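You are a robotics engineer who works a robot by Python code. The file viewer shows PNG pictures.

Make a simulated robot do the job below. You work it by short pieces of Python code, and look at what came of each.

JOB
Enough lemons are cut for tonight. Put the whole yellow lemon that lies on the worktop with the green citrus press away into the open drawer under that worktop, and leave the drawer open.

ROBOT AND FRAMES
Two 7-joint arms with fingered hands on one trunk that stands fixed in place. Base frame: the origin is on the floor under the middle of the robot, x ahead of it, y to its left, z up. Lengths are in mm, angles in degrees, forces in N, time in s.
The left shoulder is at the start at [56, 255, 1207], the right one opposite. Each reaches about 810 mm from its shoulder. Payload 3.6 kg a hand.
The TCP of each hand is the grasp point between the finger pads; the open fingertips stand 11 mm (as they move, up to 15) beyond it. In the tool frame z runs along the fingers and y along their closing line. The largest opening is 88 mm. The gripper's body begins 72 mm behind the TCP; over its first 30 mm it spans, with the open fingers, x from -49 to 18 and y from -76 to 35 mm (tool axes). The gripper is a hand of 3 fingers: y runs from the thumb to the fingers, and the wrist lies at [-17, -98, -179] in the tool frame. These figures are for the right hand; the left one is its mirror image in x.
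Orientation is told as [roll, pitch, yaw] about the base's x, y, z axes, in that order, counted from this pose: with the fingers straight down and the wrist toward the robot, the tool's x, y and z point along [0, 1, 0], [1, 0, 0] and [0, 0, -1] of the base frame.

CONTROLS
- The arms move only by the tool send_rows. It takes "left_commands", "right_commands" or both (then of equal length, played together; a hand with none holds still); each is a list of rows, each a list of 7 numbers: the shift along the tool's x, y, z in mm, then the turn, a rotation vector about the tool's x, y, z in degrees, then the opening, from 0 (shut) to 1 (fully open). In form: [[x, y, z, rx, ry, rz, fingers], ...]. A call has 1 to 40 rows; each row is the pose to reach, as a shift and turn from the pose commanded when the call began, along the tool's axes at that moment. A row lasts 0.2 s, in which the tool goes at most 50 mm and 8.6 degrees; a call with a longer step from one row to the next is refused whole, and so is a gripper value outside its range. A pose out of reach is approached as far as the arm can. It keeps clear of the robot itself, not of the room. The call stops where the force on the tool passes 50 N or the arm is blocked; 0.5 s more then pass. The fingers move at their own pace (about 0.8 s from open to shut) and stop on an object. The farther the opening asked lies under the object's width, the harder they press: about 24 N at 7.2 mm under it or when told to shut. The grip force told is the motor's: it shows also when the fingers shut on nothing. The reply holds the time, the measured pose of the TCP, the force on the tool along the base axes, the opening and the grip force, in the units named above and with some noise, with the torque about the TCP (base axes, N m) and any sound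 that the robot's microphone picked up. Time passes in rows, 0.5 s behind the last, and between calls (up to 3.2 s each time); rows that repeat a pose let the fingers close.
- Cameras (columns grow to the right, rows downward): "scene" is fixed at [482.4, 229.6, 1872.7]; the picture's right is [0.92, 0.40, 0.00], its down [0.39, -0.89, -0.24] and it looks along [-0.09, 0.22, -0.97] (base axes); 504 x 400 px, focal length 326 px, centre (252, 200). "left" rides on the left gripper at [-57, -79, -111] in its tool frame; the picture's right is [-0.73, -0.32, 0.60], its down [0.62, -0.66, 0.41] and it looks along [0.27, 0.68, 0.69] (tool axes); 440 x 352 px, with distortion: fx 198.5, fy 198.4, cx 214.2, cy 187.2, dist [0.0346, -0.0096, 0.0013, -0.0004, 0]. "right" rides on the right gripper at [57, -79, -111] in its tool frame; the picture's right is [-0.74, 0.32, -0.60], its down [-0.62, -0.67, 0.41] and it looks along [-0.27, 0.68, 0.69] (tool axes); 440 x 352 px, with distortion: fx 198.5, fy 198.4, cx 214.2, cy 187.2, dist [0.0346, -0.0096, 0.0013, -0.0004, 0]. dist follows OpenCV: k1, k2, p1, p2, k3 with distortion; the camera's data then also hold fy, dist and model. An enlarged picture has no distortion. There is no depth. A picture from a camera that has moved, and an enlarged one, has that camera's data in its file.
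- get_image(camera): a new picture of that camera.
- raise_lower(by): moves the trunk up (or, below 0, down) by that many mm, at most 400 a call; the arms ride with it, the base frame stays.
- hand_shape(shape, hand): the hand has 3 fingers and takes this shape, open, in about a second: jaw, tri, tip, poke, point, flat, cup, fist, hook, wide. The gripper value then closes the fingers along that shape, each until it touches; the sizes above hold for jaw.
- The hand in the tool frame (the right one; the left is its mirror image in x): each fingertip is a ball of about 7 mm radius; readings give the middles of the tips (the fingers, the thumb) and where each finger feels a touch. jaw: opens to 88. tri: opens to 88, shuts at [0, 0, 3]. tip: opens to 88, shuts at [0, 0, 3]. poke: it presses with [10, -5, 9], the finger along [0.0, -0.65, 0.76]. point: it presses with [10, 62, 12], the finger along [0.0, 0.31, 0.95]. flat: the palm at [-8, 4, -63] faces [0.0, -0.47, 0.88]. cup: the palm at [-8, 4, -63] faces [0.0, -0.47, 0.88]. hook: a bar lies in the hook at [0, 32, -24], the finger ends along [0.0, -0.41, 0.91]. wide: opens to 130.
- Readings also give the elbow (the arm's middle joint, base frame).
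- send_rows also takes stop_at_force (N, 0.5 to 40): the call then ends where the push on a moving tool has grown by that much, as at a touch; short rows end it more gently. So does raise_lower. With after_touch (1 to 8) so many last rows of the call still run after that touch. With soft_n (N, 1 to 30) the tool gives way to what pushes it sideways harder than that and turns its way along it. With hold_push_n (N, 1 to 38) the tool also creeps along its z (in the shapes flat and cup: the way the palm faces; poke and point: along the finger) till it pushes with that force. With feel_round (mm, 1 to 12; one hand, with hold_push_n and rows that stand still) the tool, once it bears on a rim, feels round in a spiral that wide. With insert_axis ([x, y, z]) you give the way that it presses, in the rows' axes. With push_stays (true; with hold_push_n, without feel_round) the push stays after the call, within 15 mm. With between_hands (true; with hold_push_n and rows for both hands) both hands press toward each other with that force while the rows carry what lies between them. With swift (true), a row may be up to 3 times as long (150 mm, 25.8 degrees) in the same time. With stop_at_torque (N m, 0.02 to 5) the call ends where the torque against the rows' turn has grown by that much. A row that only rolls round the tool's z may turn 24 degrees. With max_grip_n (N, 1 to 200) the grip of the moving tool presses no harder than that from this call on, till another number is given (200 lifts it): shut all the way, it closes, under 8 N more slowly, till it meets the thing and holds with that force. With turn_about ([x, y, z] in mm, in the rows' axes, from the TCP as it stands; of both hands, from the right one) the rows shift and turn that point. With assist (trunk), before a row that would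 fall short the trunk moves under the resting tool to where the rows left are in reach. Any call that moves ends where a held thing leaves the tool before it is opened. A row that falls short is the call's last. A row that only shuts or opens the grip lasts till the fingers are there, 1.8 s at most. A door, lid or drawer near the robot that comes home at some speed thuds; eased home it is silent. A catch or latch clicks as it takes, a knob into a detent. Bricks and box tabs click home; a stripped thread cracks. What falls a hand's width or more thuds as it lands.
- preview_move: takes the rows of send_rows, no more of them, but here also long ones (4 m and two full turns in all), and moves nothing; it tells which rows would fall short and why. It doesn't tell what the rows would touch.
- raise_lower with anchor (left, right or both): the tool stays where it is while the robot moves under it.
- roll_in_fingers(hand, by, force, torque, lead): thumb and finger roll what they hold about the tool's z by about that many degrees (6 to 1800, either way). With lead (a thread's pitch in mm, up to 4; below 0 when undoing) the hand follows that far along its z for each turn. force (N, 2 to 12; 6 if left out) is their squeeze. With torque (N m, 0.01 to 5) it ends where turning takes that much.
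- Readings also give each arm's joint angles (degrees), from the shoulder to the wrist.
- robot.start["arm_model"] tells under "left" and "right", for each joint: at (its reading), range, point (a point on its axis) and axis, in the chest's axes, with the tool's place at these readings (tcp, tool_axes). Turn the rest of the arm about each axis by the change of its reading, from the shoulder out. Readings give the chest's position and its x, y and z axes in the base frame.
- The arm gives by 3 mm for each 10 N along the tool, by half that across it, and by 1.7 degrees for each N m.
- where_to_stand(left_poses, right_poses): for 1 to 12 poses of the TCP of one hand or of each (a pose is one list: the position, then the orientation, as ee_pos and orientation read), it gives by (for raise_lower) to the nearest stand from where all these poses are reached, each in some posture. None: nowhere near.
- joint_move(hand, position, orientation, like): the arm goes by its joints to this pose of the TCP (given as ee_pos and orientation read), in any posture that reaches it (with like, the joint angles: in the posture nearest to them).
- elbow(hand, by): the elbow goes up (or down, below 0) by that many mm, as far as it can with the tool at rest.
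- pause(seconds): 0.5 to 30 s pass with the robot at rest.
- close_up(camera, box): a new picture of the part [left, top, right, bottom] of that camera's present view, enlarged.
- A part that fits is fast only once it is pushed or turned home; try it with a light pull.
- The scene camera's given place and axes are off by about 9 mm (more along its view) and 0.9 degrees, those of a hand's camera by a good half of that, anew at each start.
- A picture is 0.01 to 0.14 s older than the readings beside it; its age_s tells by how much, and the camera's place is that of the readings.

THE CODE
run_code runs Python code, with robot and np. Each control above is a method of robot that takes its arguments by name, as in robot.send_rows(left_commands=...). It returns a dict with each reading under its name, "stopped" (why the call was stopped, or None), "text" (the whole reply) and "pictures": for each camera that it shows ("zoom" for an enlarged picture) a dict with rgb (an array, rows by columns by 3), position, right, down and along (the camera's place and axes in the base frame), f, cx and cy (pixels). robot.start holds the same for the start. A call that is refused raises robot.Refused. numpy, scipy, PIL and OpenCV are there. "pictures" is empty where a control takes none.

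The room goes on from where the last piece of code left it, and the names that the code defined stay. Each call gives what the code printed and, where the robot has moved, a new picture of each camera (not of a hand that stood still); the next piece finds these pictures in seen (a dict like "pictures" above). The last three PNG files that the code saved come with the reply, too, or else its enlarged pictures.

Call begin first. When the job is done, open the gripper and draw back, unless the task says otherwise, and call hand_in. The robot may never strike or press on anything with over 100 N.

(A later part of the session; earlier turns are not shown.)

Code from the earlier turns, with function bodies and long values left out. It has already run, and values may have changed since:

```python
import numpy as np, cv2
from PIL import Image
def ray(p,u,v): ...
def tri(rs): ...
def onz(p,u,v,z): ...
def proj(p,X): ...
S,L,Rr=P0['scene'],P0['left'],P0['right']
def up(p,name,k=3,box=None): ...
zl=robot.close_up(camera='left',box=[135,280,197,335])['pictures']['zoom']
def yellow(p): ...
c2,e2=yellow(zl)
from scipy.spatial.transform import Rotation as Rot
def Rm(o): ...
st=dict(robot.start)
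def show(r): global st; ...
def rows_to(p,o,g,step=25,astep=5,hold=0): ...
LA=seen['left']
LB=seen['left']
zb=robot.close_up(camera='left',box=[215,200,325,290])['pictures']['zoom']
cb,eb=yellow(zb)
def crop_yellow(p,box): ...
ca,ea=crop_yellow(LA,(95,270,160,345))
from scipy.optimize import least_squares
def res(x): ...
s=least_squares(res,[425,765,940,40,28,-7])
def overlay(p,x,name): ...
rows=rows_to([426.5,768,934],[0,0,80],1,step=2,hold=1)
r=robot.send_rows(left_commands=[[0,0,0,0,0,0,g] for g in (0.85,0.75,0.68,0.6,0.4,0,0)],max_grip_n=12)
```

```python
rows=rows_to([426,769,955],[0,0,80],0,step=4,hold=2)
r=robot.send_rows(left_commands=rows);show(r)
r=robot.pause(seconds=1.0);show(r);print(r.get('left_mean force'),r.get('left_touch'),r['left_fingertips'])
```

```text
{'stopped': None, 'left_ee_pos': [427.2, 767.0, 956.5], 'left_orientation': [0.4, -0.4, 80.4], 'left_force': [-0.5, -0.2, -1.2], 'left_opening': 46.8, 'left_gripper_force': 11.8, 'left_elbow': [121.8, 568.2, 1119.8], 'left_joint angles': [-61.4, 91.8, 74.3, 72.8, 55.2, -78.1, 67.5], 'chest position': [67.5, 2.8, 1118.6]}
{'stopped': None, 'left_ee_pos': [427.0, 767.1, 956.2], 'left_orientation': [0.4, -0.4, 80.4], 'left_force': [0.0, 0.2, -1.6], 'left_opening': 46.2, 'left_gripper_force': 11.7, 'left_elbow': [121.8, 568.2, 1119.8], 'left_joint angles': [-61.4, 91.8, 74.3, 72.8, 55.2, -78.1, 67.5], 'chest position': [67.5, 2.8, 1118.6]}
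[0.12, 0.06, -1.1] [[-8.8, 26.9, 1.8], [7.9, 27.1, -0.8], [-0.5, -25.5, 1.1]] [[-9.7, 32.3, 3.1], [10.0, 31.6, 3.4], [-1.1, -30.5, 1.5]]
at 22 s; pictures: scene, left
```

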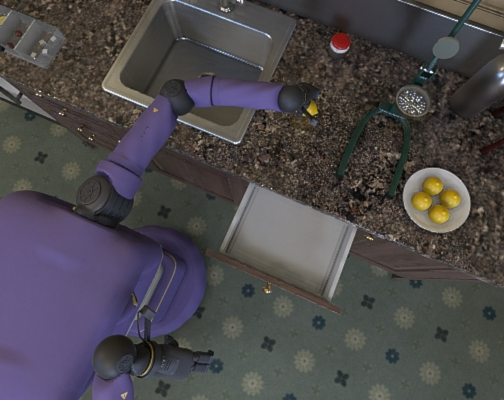

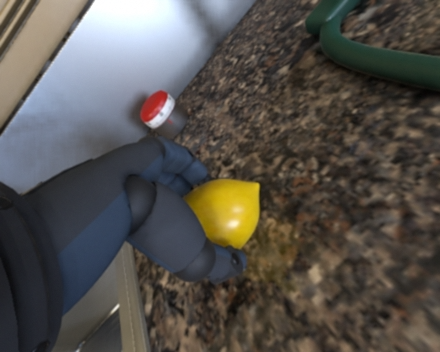

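```python
print(robot.where_to_stand(left_poses=[[530,385,1000,0,0,35],[530,385,805,0,0,35]])['text'])
rows=rows_to([427,760,1000],[0,0,80],0,step=10)
r=robot.send_rows(left_commands=rows);show(r)
rows=rows_to([460,550,1000],[0,0,55],0,step=15,astep=3,hold=1)
print(robot.preview_move(left_commands=rows)['text'])
r=robot.send_rows(left_commands=rows);show(r);print(r.get('left_touch'))
rows=rows_to([525,385,990],[0,0,35],0,step=15,astep=3,hold=1)
print(robot.preview_move(left_commands=rows)['text'])
```

```text
by: 0.0
{'stopped': 'stopped in row 5 (left hand): the held thing left the tool; the commanded pose is now the measured one', 'left_ee_pos': [426.8, 760.2, 998.7], 'left_orientation': [-0.3, -0.1, 79.9], 'left_force': [-0.4, -0.2, 0.1], 'left_opening': 17.4, 'left_gripper_force': 0.0, 'left_elbow': [122.7, 565.8, 1127.1], 'left_joint angles': [-55.8, 92.1, 76.9, 73.5, 54.2, -84.5, 63.6], 'chest position': [67.5, 2.6, 1118.6]}
every row is in reach
left fingertips at the last pose, as now bent (base frame): [[476.0, 556.0, 998.0], [459.0, 568.0, 998.0], [452.0, 540.0, 998.0]]
{'stopped': None, 'left_ee_pos': [459.4, 550.6, 1002.8], 'left_orientation': [0.0, 0.0, 55.1], 'left_force': [-0.1, 0.0, -0.5], 'left_opening': 0.2, 'left_gripper_force': 11.6, 'left_elbow': [120.4, 563.6, 1123.5], 'left_joint angles': [-50.0, 91.1, 72.0, 112.3, 59.0, -92.3, 74.4], 'chest position': [67.5, 2.3, 1118.6]}
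None
every row is in reach
left fingertips at the last pose, as now bent (base frame): [[534.0, 379.0, 986.0], [523.0, 396.0, 986.0], [523.0, 384.0, 987.0]]
at 28 s; pictures: scene, left
```

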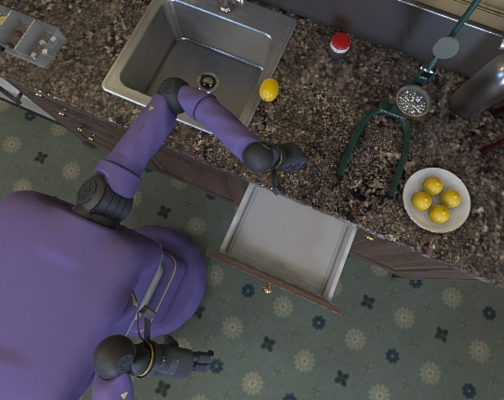

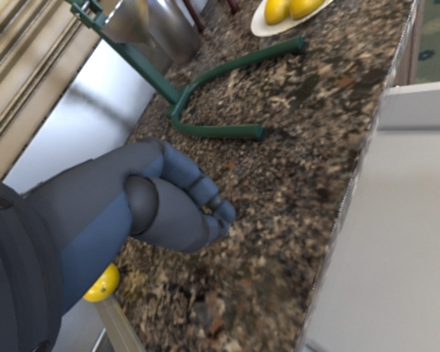

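```python
print(r['text'])
z1=robot.close_up(camera='scene',box=[235,62,305,118])['pictures']['zoom']
r=robot.pause(seconds=2);show(r)
z2=robot.close_up(camera='scene',box=[235,62,305,118])['pictures']['zoom']
z3=robot.close_up(camera='left',box=[55,240,165,330])['pictures']['zoom']
print(yellow(z1)[1],yellow(z2)[1])
print(onz(z2,*yellow(z2)[1][0],938))
```

```text
t: 28.2
left_ee_pos: [459.4, 550.6, 1002.8]
left_orientation: [0.0, 0.0, 55.1]
left_force: [-0.1, 0.0, -0.5]
left_wrist_torque: [-0.03, 0.0, 0.01]
left_opening: 0.2
left_gripper_force: 11.6
left_shape: jaw
left_fingertips: [[-10.1, 4.3, 3.1], [9.9, 4.5, 2.5], [-0.2, -2.3, 2.0]]
left_joint angles: [-50.0, 91.1, 72.0, 112.3, 59.0, -92.3, 74.4]
left_elbow: [120.4, 563.6, 1123.5]
right_ee_pos: [412.6, 29.0, 1080.7]
right_orientation: [-0.1, 0.1, 0.0]
right_force: [-0.3, 0.7, 0.3]
right_wrist_torque: [0.0, 0.03, 0.01]
right_opening: 88.0
right_gripper_force: 0.0
right_shape: jaw
right_fingertips: [[10.3, 51.0, 3.0], [-10.1, 51.9, 2.8], [0.4, -51.4, 0.8]]
right_joint angles: [109.6, 5.2, -70.1, 113.3, 70.1, -114.9, 98.8]
right_elbow: [390.2, -257.8, 1179.9]
left joints allow a turn about the tool's z of: [210.0, -140.0]
trunk travel left (down, up): [-260.0, 497.0]
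chest position: [67.5, 2.3, 1118.6]
chest axes: [[0.9859, -0.0003, -0.1675], [0.0, 1.0, -0.0015], [0.1675, 0.0015, 0.9859]]
{'stopped': None, 'left_ee_pos': [460.7, 550.0, 1000.5], 'left_orientation': [-0.1, 0.0, 54.9], 'left_force': [-0.5, -0.3, -0.5], 'left_opening': 0.2, 'left_gripper_force': 11.7, 'left_elbow': [120.4, 563.6, 1123.5], 'left_joint angles': [-50.1, 91.1, 71.9, 112.5, 59.0, -92.3, 74.5], 'chest position': [67.5, 2.3, 1118.6]}
((245.85655212402344, 199.61715698242188), (130.6799774169922, 166.44744873046875), 18.961530685424805) ((245.84564208984375, 199.61448669433594), (130.73980712890625, 166.44529724121094), 18.93547248840332)
[295.2 792.5 938. ]
at 30 s; pictures: scene, 044_zoom.png, 046_zoom.png, 047_zoom.png
```

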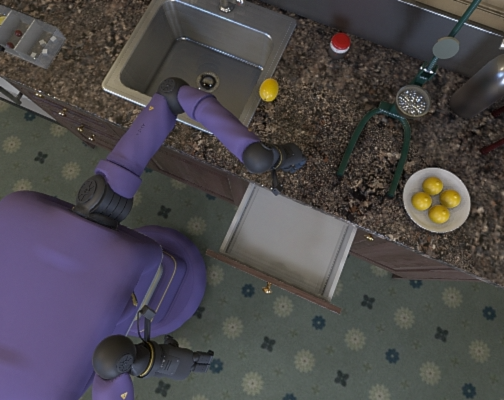

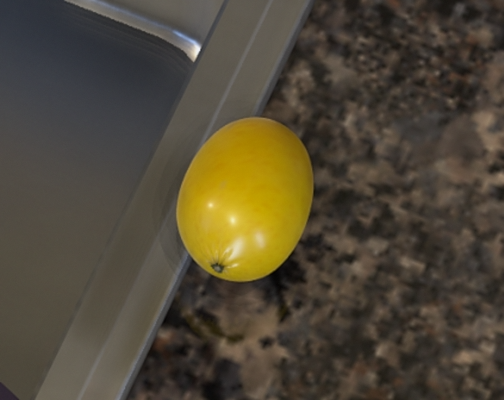

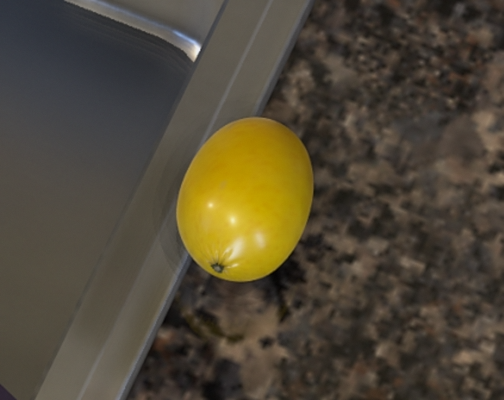

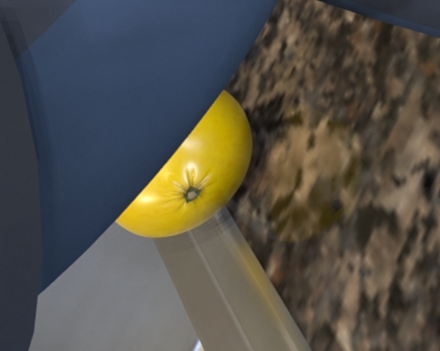

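```python
import os
print(sorted(os.listdir('.'))[-60:])
def go(p,o,g,step=25,astep=5,hold=1,**kw):
    rows=rows_to(p,o,g,step=step,astep=astep,hold=hold)
    t=robot.preview_move(left_commands=rows)['text']
    if not t.startswith('every row is in reach'):
        print(t);raise RuntimeError('not in reach')
    r=robot.send_rows(left_commands=rows,**kw);show(r)
    if r['stopped']: raise RuntimeError(r['stopped'])
    return r
SHUT=seen['left'];SHUTst=dict(st)
r=go([420,600,1090],[0,0,140],1)
print('tap base',onz(S,226,8,915))
```

```text
['.link', '.mark', '.new', '.shown', 'l.png', 'now.json', 'o1.png', 'pics', 'printed.txt', 'r.png', 's.png']
{'stopped': None, 'left_ee_pos': [418.8, 599.3, 1092.5], 'left_orientation': [-0.2, 0.2, 140.2], 'left_force': [0.0, 0.5, -0.1], 'left_opening': 83.7, 'left_gripper_force': 0.0, 'left_elbow': [187.6, 503.8, 1270.0], 'left_joint angles': [-17.1, 124.0, 21.7, 78.0, 96.6, -116.1, 136.5], 'chest position': [67.7, 2.2, 1118.7]}
tap base [  24.8 1043.2  915. ]
at 35 s; pictures: scene, left
```

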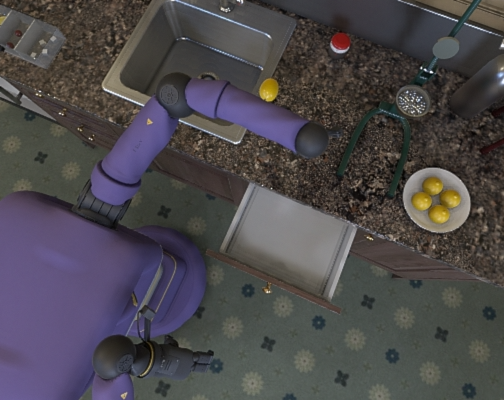

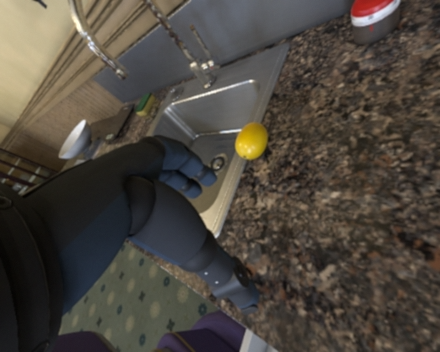

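```python
LC=seen['left']
def onx(p,u,v,x):
    o,d=ray(p,u,v);return (o+d*(x-o[0])/d[0]).round(1)
print('tap base',tri([ray(S,226,8),ray(LC,208,82)]))
for x in (0,25,60): print('spout',onx(LC,122,76,x),onx(LC,74,10,x))
zc=robot.close_up(camera='left',box=[215,110,290,172])['pictures']['zoom']
cc_,ec=yellow(zc);print(ec)
c22,e22=yellow(z2)
print(tri([ray(zc,*ec[0]),ray(z2,*e22[0])]),onz(zc,*ec[0],937))
zd=robot.close_up(camera='left',box=[50,0,310,210])['pictures']['zoom']
for o in ([0,0,0],[0,0,10],[0,0,20],[15,0,10],[-15,0,10],[0,-15,10],[0,0,180],[0,0,190]):
    print(o,robot.where_to_stand(left_poses=[[298,793,934,*o],[298,793,1020,*o]])['text'])
```

```text
tap base (array([  21.3, 1045.2,  908.9]), [2.7, 2.7])
spout [   0.   864.8 1110.7] [   0.   905.1 1233.1]
spout [  25.   851.7 1115.1] [  25.   890.  1231.6]
spout [  60.   833.3 1121.3] [  60.   868.9 1229.5]
((215.49281311035156, 175.5364227294922), (171.20115661621094, 215.78814697265625), 26.054668426513672)
(array([293.5, 792.9, 930.5]), [3.6, 3.6]) [299.6 783.9 937. ]
[0, 0, 0] by: None
[0, 0, 10] by: 0.0
[0, 0, 20] by: 0.0
[15, 0, 10] by: 0.0
[-15, 0, 10] by: None
[0, -15, 10] by: 0.0
[0, 0, 180] by: None
[0, 0, 190] by: None
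at 35 s; pictures: scene, 052_zoom.png, 053_zoom.png
```

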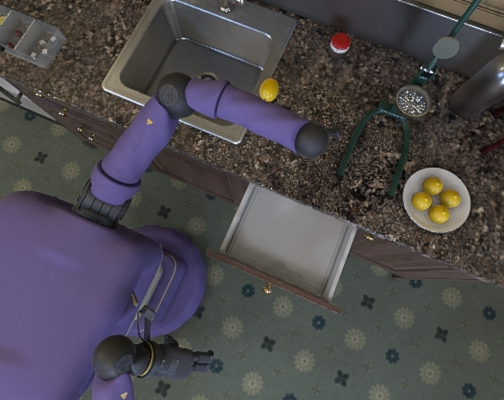

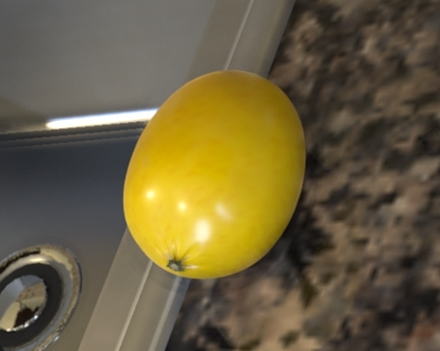

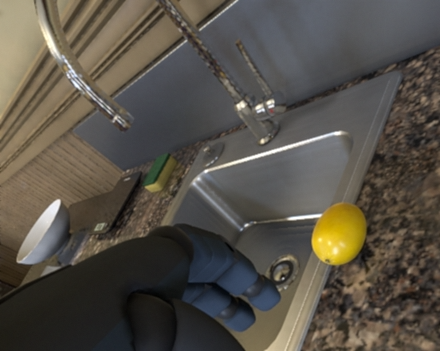

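```python
print('stem',tri([ray(zc,174,265),ray(z2,217,267),ray(z3,191,194)]),tri([ray(zc,174,265),ray(z3,191,194)]))
r=go([380,690,1050],[0,0,70],1)
LD=robot.get_image(camera='left')['pictures']['left']
r=go([320,750,1030],[0,0,35],1,step=15,astep=4)
```

```text
stem (array([301.1, 751. , 942.5]), [4.3, 4.1, 5.0]) (array([310.2, 741.2, 950.3]), [2.2, 2.2])
{'stopped': None, 'left_ee_pos': [378.8, 690.8, 1048.5], 'left_orientation': [0.3, -0.1, 69.8], 'left_force': [-0.7, -0.5, 0.1], 'left_opening': 83.7, 'left_gripper_force': 0.2, 'left_elbow': [45.7, 542.9, 1233.2], 'left_joint angles': [39.6, 115.5, -32.3, 97.2, 77.2, -72.6, 69.3], 'chest position': [65.4, 1.2, 1117.9]}
{'stopped': None, 'left_ee_pos': [321.3, 750.5, 1030.6], 'left_orientation': [-0.2, -0.1, 35.0], 'left_force': [-1.0, 0.1, -0.2], 'left_opening': 83.7, 'left_gripper_force': 0.0, 'left_elbow': [-8.0, 541.2, 1202.7], 'left_joint angles': [63.6, 118.3, -58.7, 84.5, 102.1, -53.3, 7.2], 'chest position': [65.3, 1.1, 1117.9]}
at 40 s; pictures: scene, left
```

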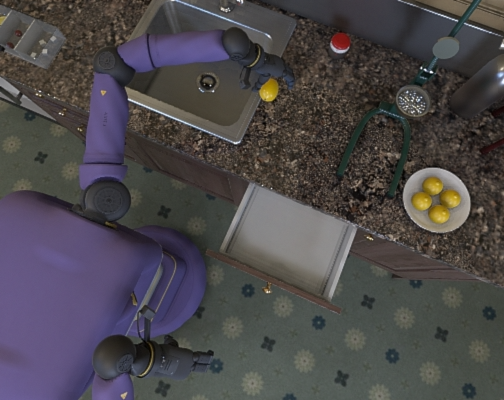

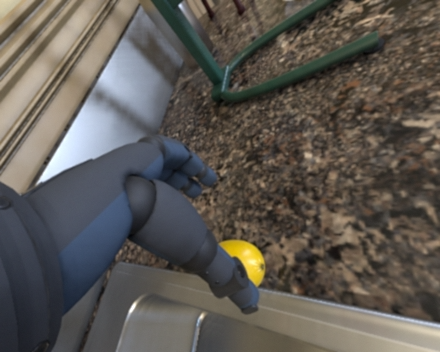

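```python
LE=seen['left']
print(st['left_fingertips'])
r=go([297,793,1035],[0,0,12],1,step=10,astep=3)
print(r['text'])
```

```text
[[-10.0, 50.8, 4.4], [9.7, 51.0, 4.0], [0.7, -51.7, 1.2]]
{'stopped': None, 'left_ee_pos': [296.1, 793.2, 1034.6], 'left_orientation': [-0.3, 0.4, 12.2], 'left_force': [-0.1, 0.4, -0.6], 'left_opening': 83.7, 'left_gripper_force': 0.1, 'left_elbow': [22.7, 557.6, 1164.1], 'left_joint angles': [72.1, 108.2, -56.8, 58.0, 115.0, -70.4, -37.1], 'chest position': [65.4, 1.5, 1117.9]}
t: 42.4
left_ee_pos: [296.1, 793.2, 1034.6]
left_orientation: [-0.3, 0.4, 12.2]
left_force: [-0.1, 0.4, -0.6]
left_wrist_torque: [0.01, 0.01, 0.0]
left_opening: 83.7
left_gripper_force: 0.1
left_shape: jaw
left_fingertips: [[-10.0, 50.8, 4.4], [9.7, 51.0, 4.0], [0.7, -51.7, 1.2]]
left_joint angles: [72.1, 108.2, -56.8, 58.0, 115.0, -70.4, -37.1]
left_elbow: [22.7, 557.6, 1164.1]
right_ee_pos: [412.7, 29.1, 1080.6]
right_orientation: [-0.1, 0.1, 0.0]
right_force: [0.0, -0.6, -0.5]
right_wrist_torque: [0.04, 0.0, -0.06]
right_opening: 88.0
right_gripper_force: 0.1
right_shape: jaw
right_fingertips: [[10.3, 51.0, 3.0], [-10.1, 51.9, 2.8], [0.4, -51.4, 0.8]]
right_joint angles: [109.6, 5.4, -70.1, 113.3, 70.1, -114.9, 98.7]
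right_elbow: [389.0, -257.1, 1180.1]
left joints allow a turn about the tool's z of: [20.0, -160.0]
trunk travel left (down, up): [-260.0, 497.0]
chest position: [65.4, 1.5, 1117.9]
chest axes: [[0.9859, -0.0003, -0.1672], [0.0, 1.0, -0.002], [0.1672, 0.002, 0.9859]]
at 42 s; pictures: scene, left
```

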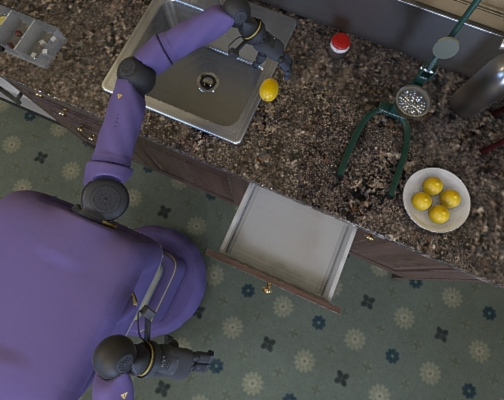

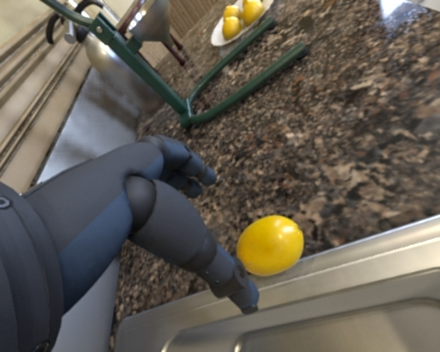

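```python
LF=seen['left']
zf=robot.close_up(camera='left',box=[215,198,330,290])['pictures']['zoom']
print(sorted(os.listdir('pics')))
V=[L,LA,LB,SHUT,LC,LD,LE,LF]
def projN(p,X):
    q=X-p['position'];zz=q@p['along'];x=q@p['right']/zz;y=q@p['down']/zz
    if p.get('dist') is not None:
        k1,k2,p1,p2,k3=p['dist'];r2=x*x+y*y;g=1+k1*r2+k2*r2*r2
        x,y=x*g+2*p1*x*y+p2*(r2+2*x*x),y*g+p1*(r2+2*y*y)+2*p2*x*y
    else: r2=x*x+y*y
    return np.stack([p['cx']+p['f']*x,p['cy']+p.get('fy',p['f'])*y],-1),(zz>0)&(r2<2.5)
handpoly=np.array([[0,175],[40,175],[130,135],[170,128],[225,170],[245,215],[245,255],[268,290],[258,320],[190,290],[125,255],[70,320],[70,352],[0,352]])
hm=np.full((352,440),255,np.uint8);cv2.fillPoly(hm,[handpoly],0)
X0,Y0=300,500
gx,gy=np.meshgrid(np.arange(X0,800.),np.arange(Y0,1000.))
G=np.stack([gx,gy,np.full_like(gx,909)],-1)
RE=[];MK=[]
for p in V:
    uv,ok=projN(p,G);uv=uv.astype(np.float32)
    g=cv2.remap(cv2.cvtColor(p['rgb'],cv2.COLOR_RGB2GRAY),uv[...,0],uv[...,1],cv2.INTER_CUBIC)
    m=(cv2.remap(hm,uv[...,0],uv[...,1],cv2.INTER_NEAREST)>0)&ok
    g=g.astype(np.float32);g=cv2.GaussianBlur(g,(0,0),1.5)-cv2.GaussianBlur(g,(0,0),8)
    RE.append(g);MK.append(m)
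M=[]
h=18;sr=14
for i in range(len(V)):
  for j in range(i+1,len(V)):
    n=0
    for y in range(h+sr,500-h-sr,22):
      for x in range(h+sr,500-h-sr,22):
        if MK[i][y-h:y+h+1,x-h:x+h+1].all() and MK[j][y-h-5:y+h+6,x-h-5:x+h+6].all():
            cm=cv2.matchTemplate(RE[j][y-h-sr:y+h+sr+1,x-h-sr:x+h+sr+1],RE[i][y-h:y+h+1,x-h:x+h+1],cv2.TM_CCOEFF_NORMED)
            _,mx,_,(a,b)=cv2.minMaxLoc(cm)
            if mx>0.72 and 0<a<2*sr and 0<b<2*sr:
                da=(cm[b,a-1]-cm[b,a+1])/(2*(cm[b,a-1]-2*mx+cm[b,a+1]));db=(cm[b-1,a]-cm[b+1,a])/(2*(cm[b-1,a]-2*mx+cm[b+1,a]))
                M.append((i,j,X0+x,Y0+y,X0+x+a-sr+da,Y0+y+b-sr+db));n+=1
    if n: print(i,j,n,np.median([(m[4]-m[2],m[5]-m[3]) for m in M[-n:]],axis=0).round(1))
M=np.array(M)
def camR(p): return np.array([p['right'],p['down'],p['along']]).T
Rs=np.array([camR(p) for p in V]);Ps=np.array([p['position'] for p in V])
I=M[:,0].astype(int);J=M[:,1].astype(int)
di=np.einsum('nji,nj->ni',Rs[I],np.c_[M[:,2:4],np.full(len(M),909)]-Ps[I])
dj=np.einsum('nji,nj->ni',Rs[J],np.c_[M[:,4:6],np.full(len(M),909)]-Ps[J])
def hit(K,d,x):
    dR=Rot.from_rotvec(x[3:6],degrees=True).as_matrix()
    o=Ps[K]+Rs[K]@x[:3];w=np.einsum('nij,nj->ni',Rs[K],d@dR.T)
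    return (o+w*((x[6]-o[:,2])/w[:,2])[:,None])[:,:2]
def rs(x): return np.r_[(hit(I,di,x)-hit(J,dj,x)).ravel()/3,x[:3]/3,x[3:6]/0.3]
cal=least_squares(rs,[0,0,0,0,0,0,909],loss='soft_l1',f_scale=0.5);print(cal.x.round(2),np.median(np.abs(cal.fun))*3)
```

```text
['000_left.json', '000_left.png', '000_right.json', '000_right.png', '000_scene.json', '000_scene.png', '001_left.json', '001_left.png', '001_right.json', '001_right.png', '001_scene.json', '001_scene.png', '002_zoom.json', '002_zoom.png', '003_zoom.json', '003_zoom.png', '004_zoom.json', '004_zoom.png', '005_zoom.json', '005_zoom.png', '006_zoom.json', '006_zoom.png', '007_zoom.json', '007_zoom.png', '008_zoom.json', '008_zoom.png', '009_zoom.json', '009_zoom.png', '015_left.json', '015_left.png', '015_right.json', '015_right.png', '015_scene.json', '015_scene.png', '018_left.json', '018_left.png', '018_right.json', '018_right.png', '018_scene.json', '018_scene.png', '021_left.json', '021_left.png', '021_right.json', '021_right.png', '021_scene.json', '021_scene.png', '024_left.json', '024_left.png', '024_right.json', '024_right.png', '024_scene.json', '024_scene.png', '025_zoom.json', '025_zoom.png', '029_left.json', '029_left.png', '029_right.json', '029_right.png', '029_scene.json', '029_scene.png', '031_left.json', '031_left.png', '031_right.json', '031_right.png', '031_scene.json', '031_scene.png', '034_left.json', '034_left.png', '034_right.json', '034_right.png', '034_scene.json', '034_scene.png', '037_left.json', '037_left.png', '037_right.json', '037_right.png', '037_scene.json', '037_scene.png', '043_left.json', '043_left.png', '043_right.json', '043_right.png', '043_scene.json', '043_scene.png', '044_zoom.json', '044_zoom.png', '046_zoom.json', '046_zoom.png', '047_zoom.json', '047_zoom.png', '048_left.json',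 '048_left.png', '048_right.json', '048_right.png', '048_scene.json', '048_scene.png', '051_left.json', '051_left.png', '051_right.json', '051_right.png', '051_scene.json', '051_scene.png', '052_zoom.json', '052_zoom.png', '053_zoom.json', '053_zoom.png', '062_left.json', '062_left.png', '062_right.json', '062_right.png', '062_scene.json', '062_scene.png', '065_left.json', '065_left.png', '068_left.json', '068_left.png', '068_right.json', '068_right.png', '068_scene.json', '068_scene.png', '071_left.json', '071_left.png', '071_right.json', '071_right.png', '071_scene.json', '071_scene.png', '072_zoom.json', '072_zoom.png']
0 1 30 [ 1.8 -2.4]
0 2 28 [-9.6 -3.8]
0 4 22 [-10.  -5.]
0 5 34 [-7.9 -5.8]
0 6 21 [-6.7  1. ]
0 7 12 [-4.   1.9]
1 2 16 [-10.6  -0.1]
1 4 17 [-10.6  -1.4]
1 5 23 [-8.4 -1.1]
1 6 15 [-6.4  4.5]
1 7 13 [-5.2  4.8]
2 3 7 [ 5.4 -2.9]
2 4 32 [-4.3 -8.7]
2 5 114 [ 1.1 -3.1]
2 6 73 [-0.3 -1.4]
2 7 48 [ 2.3 -1.4]
3 4 3 [-7.  -5.1]
3 5 46 [-4.9 -0.9]
3 6 68 [-6.2  3.7]
3 7 102 [-1.4  4.8]
4 5 64 [4.2 5.6]
4 6 63 [3.7 5.9]
4 7 75 [5.  5.9]
5 6 150 [-0.9  2. ]
5 7 117 [1.7 1.7]
6 7 187 [3.7 0.1]
[ 2.6640e+01  2.0330e+01  2.6010e+01 -1.2000e-01  6.5000e-01 -4.7000e-01
  8.5917e+02] 0.8801357864588795
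at 42 s; pictures: 072_zoom.png
```

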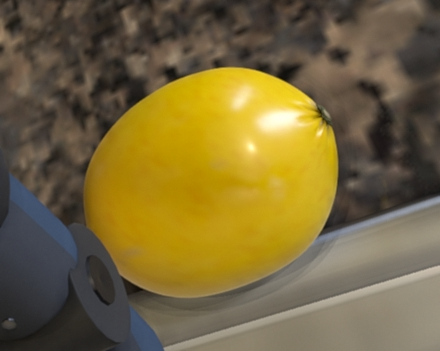

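```python
Tc=np.array([[-0.73,-0.32,0.60],[0.62,-0.66,0.41],[0.27,0.68,0.69]]) # rows: cam axes in the tool frame
def rs(x): return np.r_[(hit(I,di,x)-hit(J,dj,x)).ravel()/3,(Tc.T@x[:3])[2]*30]
cal=least_squares(rs,[0,0,0,0,0,0,909],loss='soft_l1',f_scale=0.5);print(cal.x.round(2),np.median(np.abs(cal.fun))*3,'tool off',(Tc.T@cal.x[:3]).round(1))
def fix(p,base=None):
    base=p if base is None else base
    Rb=camR(base);D=Rb@Rot.from_rotvec(cal.x[3:6],degrees=True).as_matrix()@np.linalg.inv(Rb)
    q=dict(p);q['position']=p['position']+Rb@cal.x[:3]
    for k in ('right','down','along'): q[k]=D@p[k]
    return q
def fitl(views,x0,fixab=None):
    RS=[]
    for p,cc,w in views:
        cc=cc[:,0];idx=np.linspace(0,len(cc)-1,60).astype(int)
        RS+= [(*ray(p,*map(float,cc[i])),w) for i in idx]
    O=np.array([r[0] for r in RS]);Dd=np.array([r[1] for r in RS]);W=np.array([r[2] for r in RS])
    def res(x):
        C=x[:3];a,b,th,ph=x[3:7];Rz=Rot.from_euler('ZY',[th,ph],degrees=True).as_matrix();Mm=np.diag([1/a,1/b,1/b])@Rz.T
        oo=(O-C)@Mm.T;dd=Dd@Mm.T;dd/=np.linalg.norm(dd,axis=1)[:,None]
        return W*b*(np.linalg.norm(np.cross(oo,dd),axis=1)-1)
    s=least_squares(res,x0,loss='soft_l1',f_scale=0.5);print(s.x.round(1),np.median(np.abs(s.fun)).round(2));return s.x
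l1=fitl([(fix(zb,LB),cb,1),(fix(zl,L),c2,.7),(fix(LA),ca,.5)],[429,768,936,39,28,-10,0])
cf,ef=yellow(zf)
vs=[(fix(zf,LF),cf,1),(fix(zc,LC),cc_,.8)]
l2=fitl(vs,[298,790,936,39,28,90,0])
print('stem',tri([ray(fix(zc,LC),174,265),ray(fix(z3,SHUT),191,194),ray(fix(zf,LF),324,114)]))
def tipsov(p,stt,name):
    im=cv2.resize(p['rgb'],None,fx=4,fy=4,interpolation=cv2.INTER_CUBIC).copy()
    im=np.clip(im.astype(float)*1.6,0,255).astype(np.uint8)
    for q,col in ((p,(255,0,0)),(fix(p),(0,255,0))):
      for t in stt['left_fingertips']:
        X=np.array(stt['left_ee_pos'])+Rm(stt['left_orientation'])@np.array(t)
        u=np.random.randn(800,3);u/=np.linalg.norm(u,axis=1)[:,None]
        pts=projN(q,X+7*u)[0]*4+1.5
        cv2.polylines(im,[cv2.convexHull(pts.astype(np.int32))],True,col,1)
    Image.fromarray(im[500:1350,550:1250]).save(name)
tipsov(LF,st,'t1.png');tipsov(SHUT,SHUTst,'t2.png')
```

```text
[ 1.3900e+00  3.0800e+00 -3.0400e+00 -1.0000e-01  6.9000e-01 -4.4000e-01
  9.0113e+02] 0.9249787463079429 tool off [ 0.1 -4.5  0. ]
[426.9 767.4 926.3  40.3  29.7  -3.7   8.2] 0.56
[300.  788.1 927.6  39.5  29.4  96.   10.2] 0.35
stem (array([302.7, 748.5, 935.5]), [0.9, 0.9, 0.5])
at 42 s; pictures: t1.png, t2.png
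```

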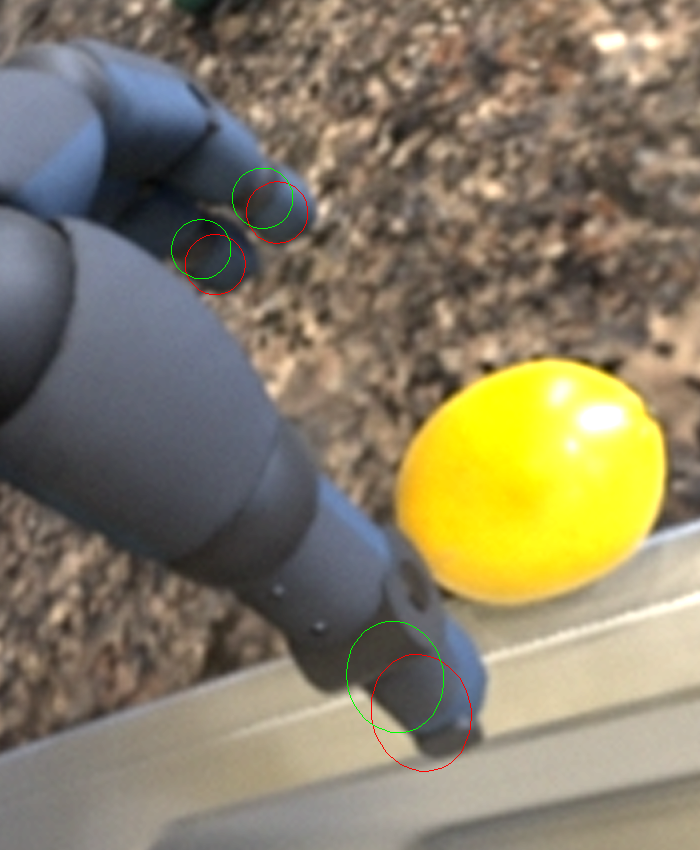

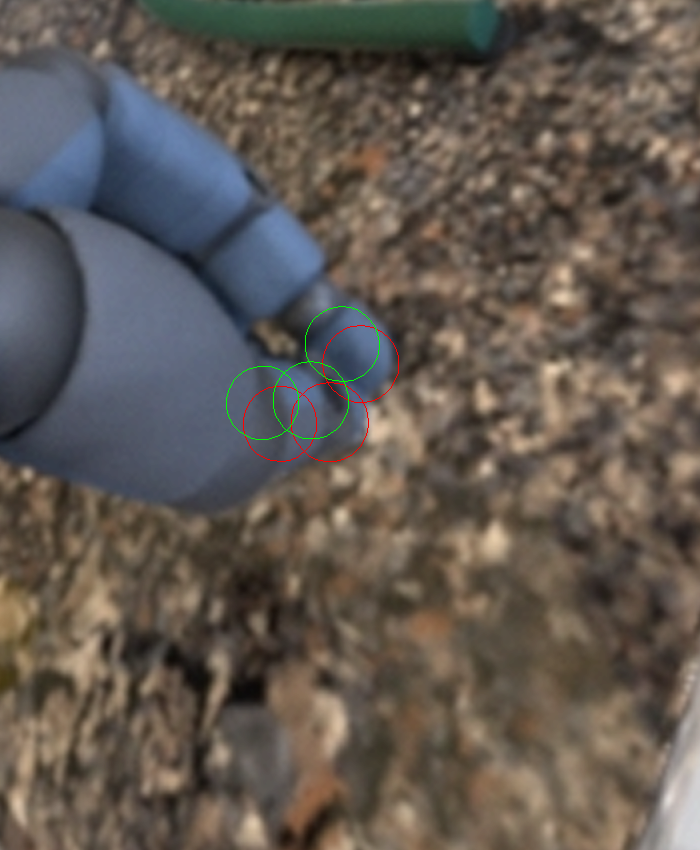

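```python
r=go([405,745,1010],[0,0,30],1,step=15,astep=3,hold=0)
r=go([405,745,940],[0,0,30],1,step=12)
LG=robot.get_image(camera='left')['pictures']['left']
rows=rows_to([405,745,905],[0,0,30],1,step=1.2)
r=robot.send_rows(left_commands=rows,stop_at_force=2.5);show(r);print(r.get('left_touch'),r['left_fingertips'])
touch=dict(r)
r=go([405,745,965],[0,0,30],1,step=10)
```

```text
{'stopped': None, 'left_ee_pos': [404.3, 745.0, 1010.2], 'left_orientation': [0.1, -0.2, 29.9], 'left_force': [-0.3, 0.1, -0.1], 'left_opening': 83.7, 'left_gripper_force': 0.1, 'left_elbow': [58.1, 564.0, 1162.0], 'left_joint angles': [61.2, 102.6, -48.7, 75.2, 92.4, -58.4, 6.7], 'chest position': [65.7, 1.3, 1117.9]}
{'stopped': None, 'left_ee_pos': [407.2, 745.2, 939.3], 'left_orientation': [0.1, -0.2, 29.9], 'left_force': [-0.4, 0.2, 0.2], 'left_opening': 83.7, 'left_gripper_force': 0.0, 'left_elbow': [57.0, 565.7, 1155.0], 'left_joint angles': [58.6, 102.7, -60.0, 77.0, 95.5, -44.9, 8.0], 'chest position': [65.6, 1.3, 1117.9]}
{'stopped': "stopped in row 20 (left hand): the force on the tool changed by as much as was asked; the commanded pose now lies on the row's line, as far along as the tool got", 'left_ee_pos': [404.9, 746.1, 918.8], 'left_orientation': [0.1, 0.3, 29.9], 'left_force': [-0.1, -0.2, 1.6], 'left_opening': 83.8, 'left_gripper_force': 0.1, 'left_elbow': [65.0, 565.2, 1151.1], 'left_joint angles': [57.6, 101.9, -62.1, 76.3, 96.1, -42.4, 7.8], 'chest position': [65.6, 1.1, 1117.9]}
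[[-9.9, 51.3, 10.4], [9.9, 51.1, 10.2], None] [[-10.5, 51.2, 2.8], [10.9, 51.2, 2.6], [0.7, -51.7, 1.2]]
{'stopped': None, 'left_ee_pos': [404.8, 743.0, 966.3], 'left_orientation': [-0.1, 0.0, 29.9], 'left_force': [0.1, -0.5, -0.2], 'left_opening': 83.8, 'left_gripper_force': 0.1, 'left_elbow': [56.5, 563.6, 1159.3], 'left_joint angles': [59.1, 103.4, -55.8, 77.1, 94.8, -49.7, 7.9], 'chest position': [65.6, 1.3, 1117.9]}
at 53 s; pictures: scene, left
```

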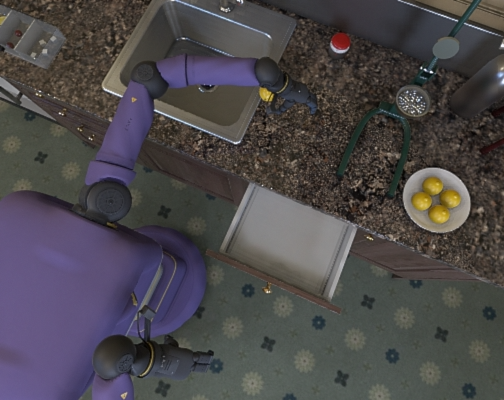

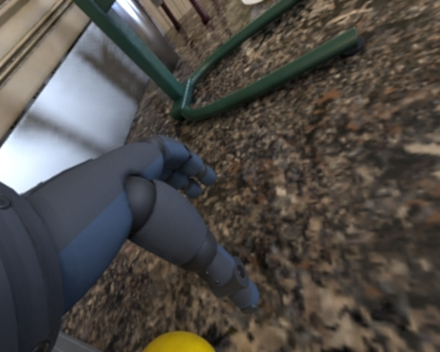

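```python
def rs(x): return np.r_[(hit(I,di,x)-hit(J,dj,x)).ravel()/3,(x[6]-908.5)*30]
cal=least_squares(rs,[0,0,0,0,0,0,908.5],loss='soft_l1',f_scale=0.5);print(cal.x.round(2),np.median(np.abs(cal.fun))*3,'tool off',(Tc.T@cal.x[:3]).round(1))
l1=fitl([(fix(zb,LB),cb,1),(fix(zl,L),c2,.7),(fix(LA),ca,.5)],[429,768,936,39,28,-10,0])
l2=fitl([(fix(zf,LF),cf,1),(fix(zc,LC),cc_,.8)],[298,790,936,39,28,90,0])
print('stem',tri([ray(fix(zc,LC),174,265),ray(fix(z3,SHUT),191,194),ray(fix(zf,LF),324,114)]))
def xz(rays):
    return tri([(np.array([o[0],0,o[2]]),np.array([d[0],0,d[2]])/np.hypot(d[0],d[2])) for o,d in rays])
F,C_=fix(zf,LF),fix(zc,LC)
print('outer',xz([ray(F,335,226),ray(F,438,191),ray(C_,294,2),ray(C_,169,348)]))
print('bright',xz([ray(F,175,349),ray(F,438,263),ray(C_,251,2),ray(C_,126,348)]))
tipsov(LF,dict(left_fingertips=[[-10.0, 50.8, 4.4], [9.7, 51.0, 4.0], [0.7, -51.7, 1.2]],left_ee_pos=[296.1, 793.2, 1034.6],left_orientation=[-0.3, 0.4, 12.2]),'t1.png')
for n in ('034','037'):
    im=Image.open(f'pics/{n}_left.png').crop((130,120,300,300));im=im.resize((850,900),Image.BICUBIC);im=im.point(lambda v:int(255*(v/255)**0.7));im.save(f'g{n}.png')
```

```text
[-3.000e+00  7.000e-02 -8.110e+00 -9.000e-02  6.900e-01 -4.400e-01
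  9.085e+02] 0.93570290800983 tool off [ 0.  -4.6 -7.4]
[426.9 767.4 933.7  40.3  29.7  -3.7   8.3] 0.56
[300.  788.1 935.   39.5  29.4  96.   10.2] 0.34
stem (array([302.7, 748.5, 942.8]), [0.9, 0.9, 0.4])
outer (array([283.4,   0. , 905. ]), [0.1, 0.1, 0.7, 0.7])
bright (array([264.9,   0. , 906.4]), [1.0, 1.0, 1.4, 1.4])
at 53 s; pictures: t1.png, g034.png, g037.png
```

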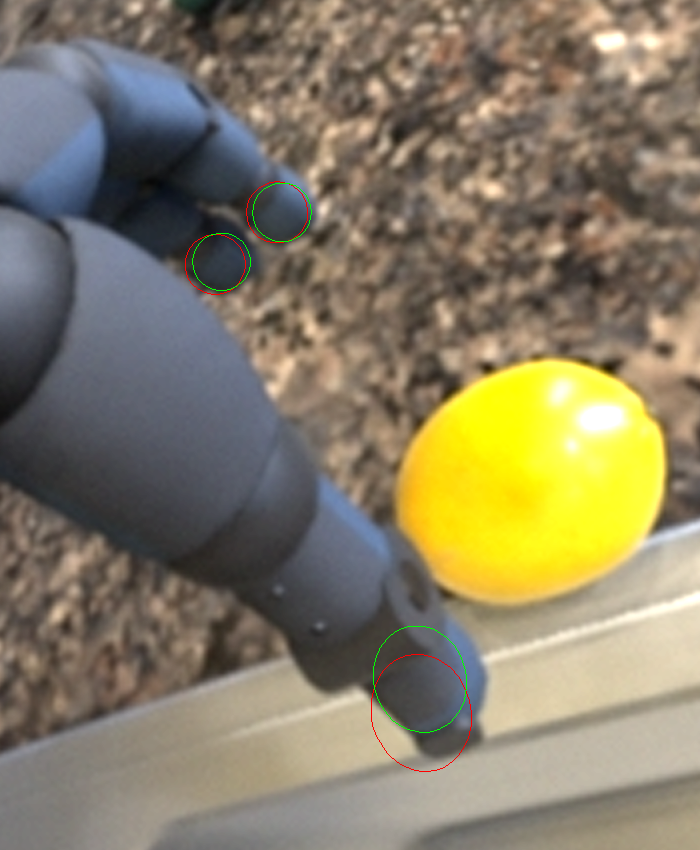

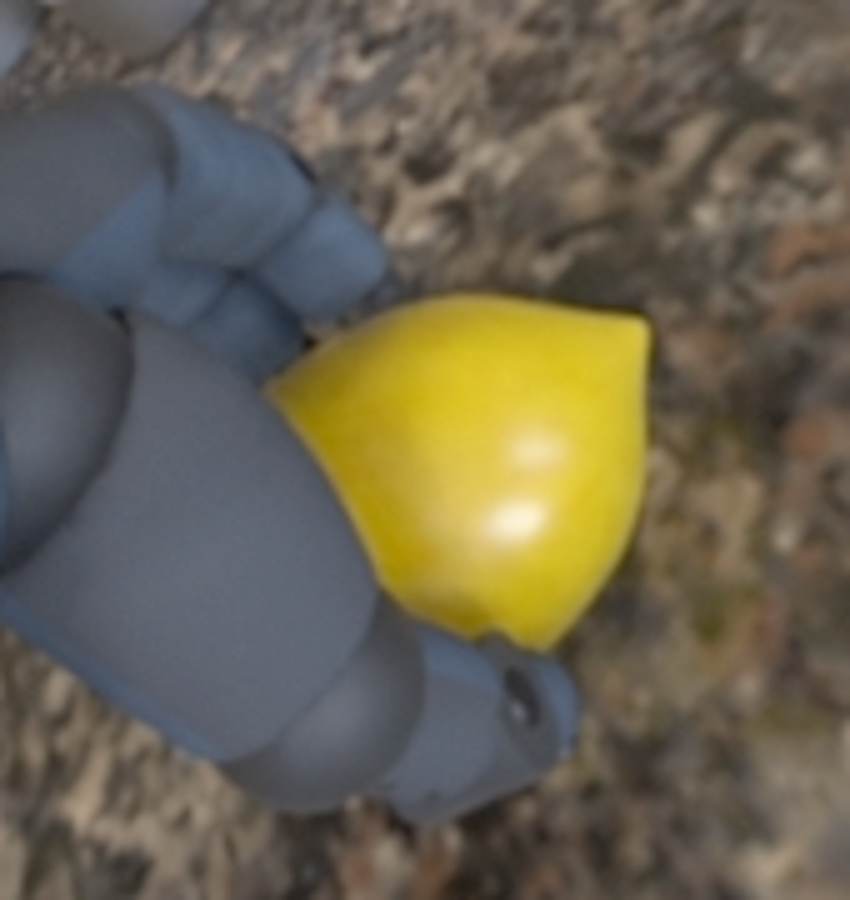

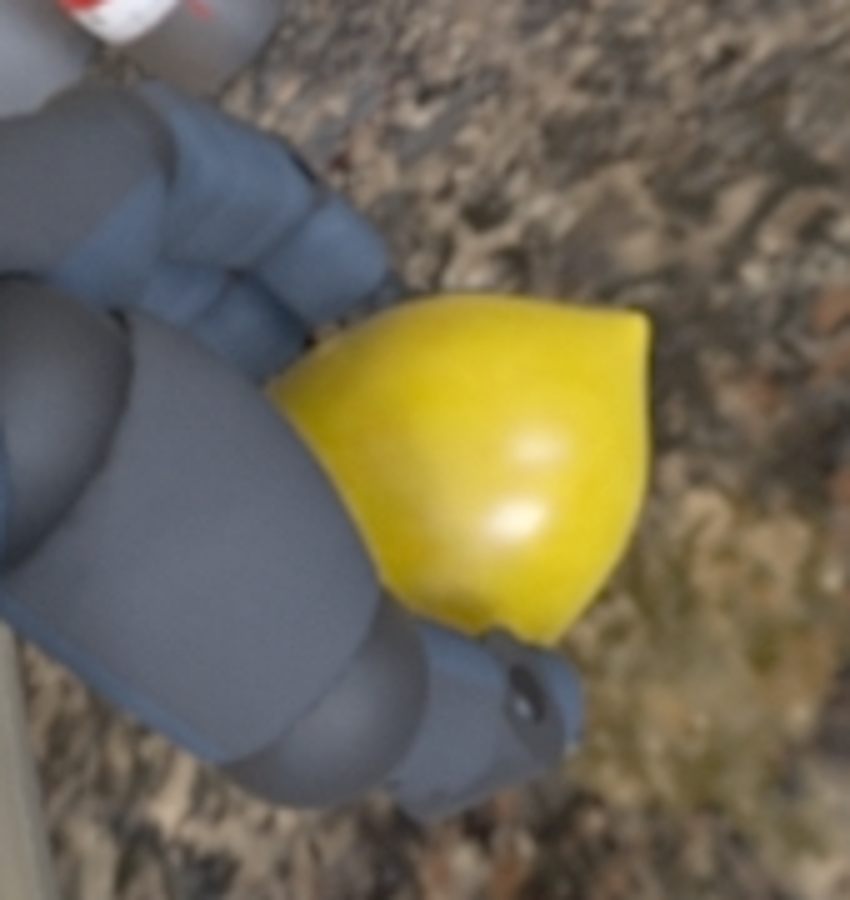

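```python
r=go([405,745,1005],[0,0,30],1,step=12,hold=0)
r=go([300,788,1000],[0,0,6],1,step=14,astep=3)
LH=robot.get_image(camera='left')['pictures']['left']
r=go([300,788,972],[0,0,6],1,step=5,stop_at_force=4)
print(robot.preview_move(left_commands=rows_to([300,788,924],[0,0,6],1,step=5))['text'])
LI=robot.get_image(camera='left')['pictures']['left']
def overlay(p,x,name):
    C=x[:3];a,b,th,ph=x[3:7];Rz=Rot.from_euler('ZY',[th,ph],degrees=True).as_matrix()
    im=cv2.resize(p['rgb'],None,fx=4,fy=4,interpolation=cv2.INTER_CUBIC).copy()
    u=np.random.randn(4000,3);u/=np.linalg.norm(u,axis=1)[:,None]
    pts=projN(p,C+(u*[a,b,b])@Rz.T)[0]*4+1.5
    cv2.polylines(im,[cv2.convexHull(pts.astype(np.int32))],True,(255,0,0),1)
    Image.fromarray(im[500:1350,550:1350]).save(name)
overlay(fix(LH),l2,'o1.png');overlay(fix(LI),l2,'o2.png')
```

```text
{'stopped': None, 'left_ee_pos': [404.3, 746.1, 1005.0], 'left_orientation': [-0.1, 0.0, 30.4], 'left_force': [-0.8, 0.5, -0.7], 'left_opening': 83.8, 'left_gripper_force': 0.1, 'left_elbow': [60.0, 563.6, 1160.9], 'left_joint angles': [59.9, 102.6, -48.5, 75.0, 92.7, -57.7, 7.1], 'chest position': [65.6, 1.2, 1117.9]}
{'stopped': None, 'left_ee_pos': [298.8, 788.7, 1001.3], 'left_orientation': [0.3, -0.2, 5.9], 'left_force': [-0.1, 0.6, -0.5], 'left_opening': 83.8, 'left_gripper_force': 0.0, 'left_elbow': [26.3, 561.7, 1157.0], 'left_joint angles': [73.4, 107.9, -65.1, 58.5, 122.5, -66.4, -46.4], 'chest position': [65.3, 1.3, 1117.9]}
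{'stopped': None, 'left_ee_pos': [302.2, 787.6, 970.2], 'left_orientation': [0.2, 0.3, 6.0], 'left_force': [0.8, 0.4, 0.1], 'left_opening': 83.8, 'left_gripper_force': 0.1, 'left_elbow': [22.4, 557.2, 1151.1], 'left_joint angles': [74.7, 107.5, -71.5, 59.1, 125.2, -62.5, -48.1], 'chest position': [65.3, 1.3, 1117.9]}
every row is in reach
left fingertips at the last pose, as now bent (base frame): [[352.0, 782.0, 922.0], [349.0, 802.0, 921.0], [248.0, 782.0, 923.0]]
at 58 s; pictures: scene, left, o1.png, o2.png
```

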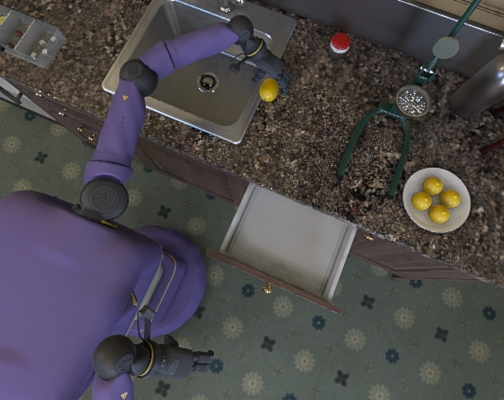

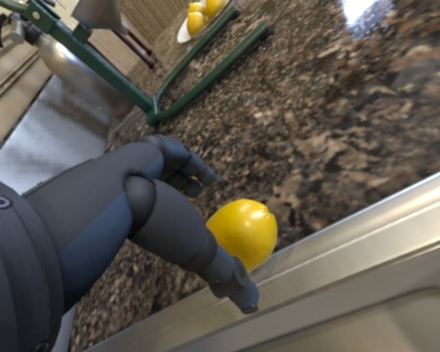

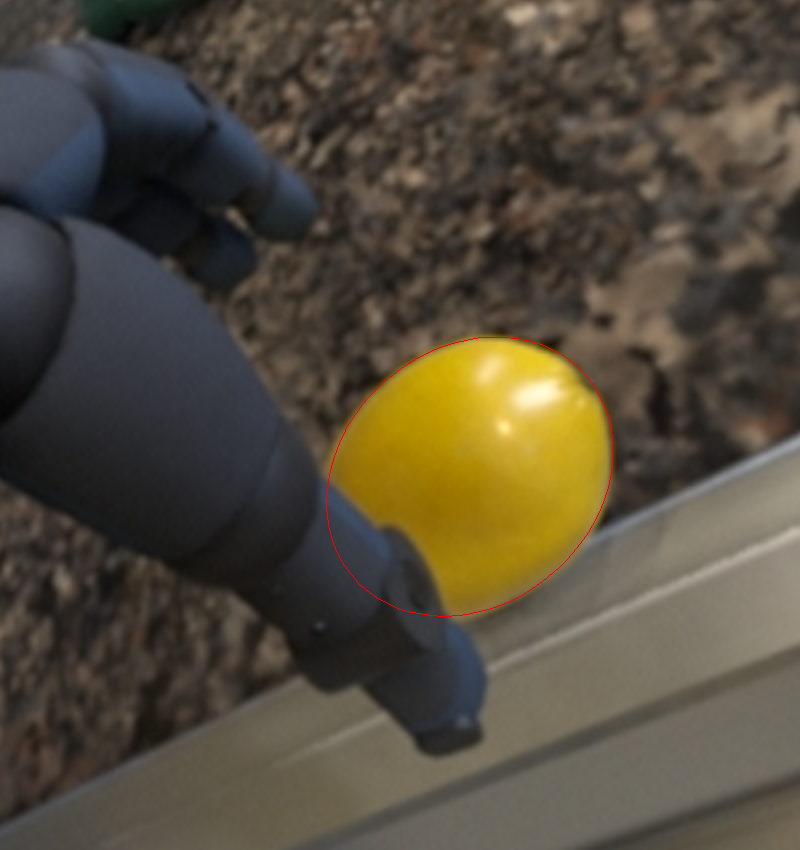

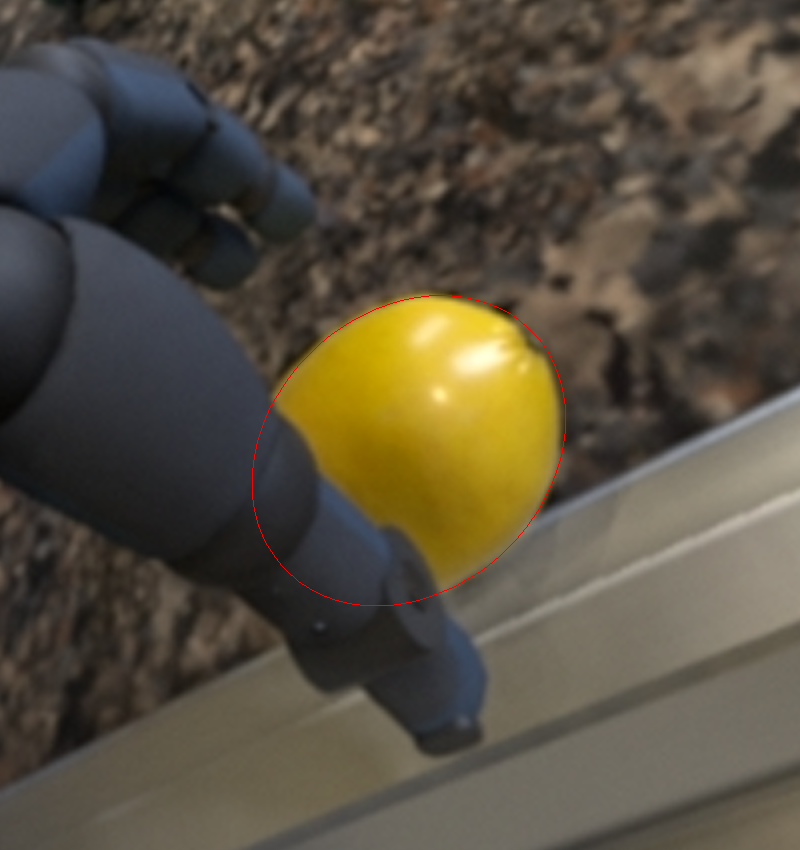

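```python
r=go([300.5,788,940],[0,0,6],1,step=5,stop_at_force=3)
r=go([300.5,788,925],[0,0,6],1,step=2.5,stop_at_force=2.5)
print(r.get('left_touch'),r['left_fingertips'])
overlay(fix(robot.get_image(camera='left')['pictures']['left']),l2,'o1.png')
```

```text
{'stopped': None, 'left_ee_pos': [299.0, 787.4, 940.3], 'left_orientation': [-0.3, -0.2, 6.0], 'left_force': [0.5, -0.5, 0.0], 'left_opening': 83.8, 'left_gripper_force': 0.0, 'left_elbow': [25.4, 559.2, 1147.8], 'left_joint angles': [76.7, 107.3, -78.9, 59.5, 129.7, -58.1, -51.4], 'chest position': [65.3, 1.4, 1117.9]}
{'stopped': None, 'left_ee_pos': [302.2, 788.3, 924.4], 'left_orientation': [0.2, 0.0, 6.0], 'left_force': [-0.1, 0.3, -0.4], 'left_opening': 83.8, 'left_gripper_force': 0.1, 'left_elbow': [27.3, 562.2, 1143.0], 'left_joint angles': [77.2, 106.6, -82.0, 59.6, 131.0, -55.6, -52.6], 'chest position': [65.4, 1.4, 1117.9]}
None [[-10.5, 51.2, 2.8], [10.9, 51.2, 2.6], [0.7, -51.7, 1.2]]
at 62 s; pictures: scene, left, o1.png
```

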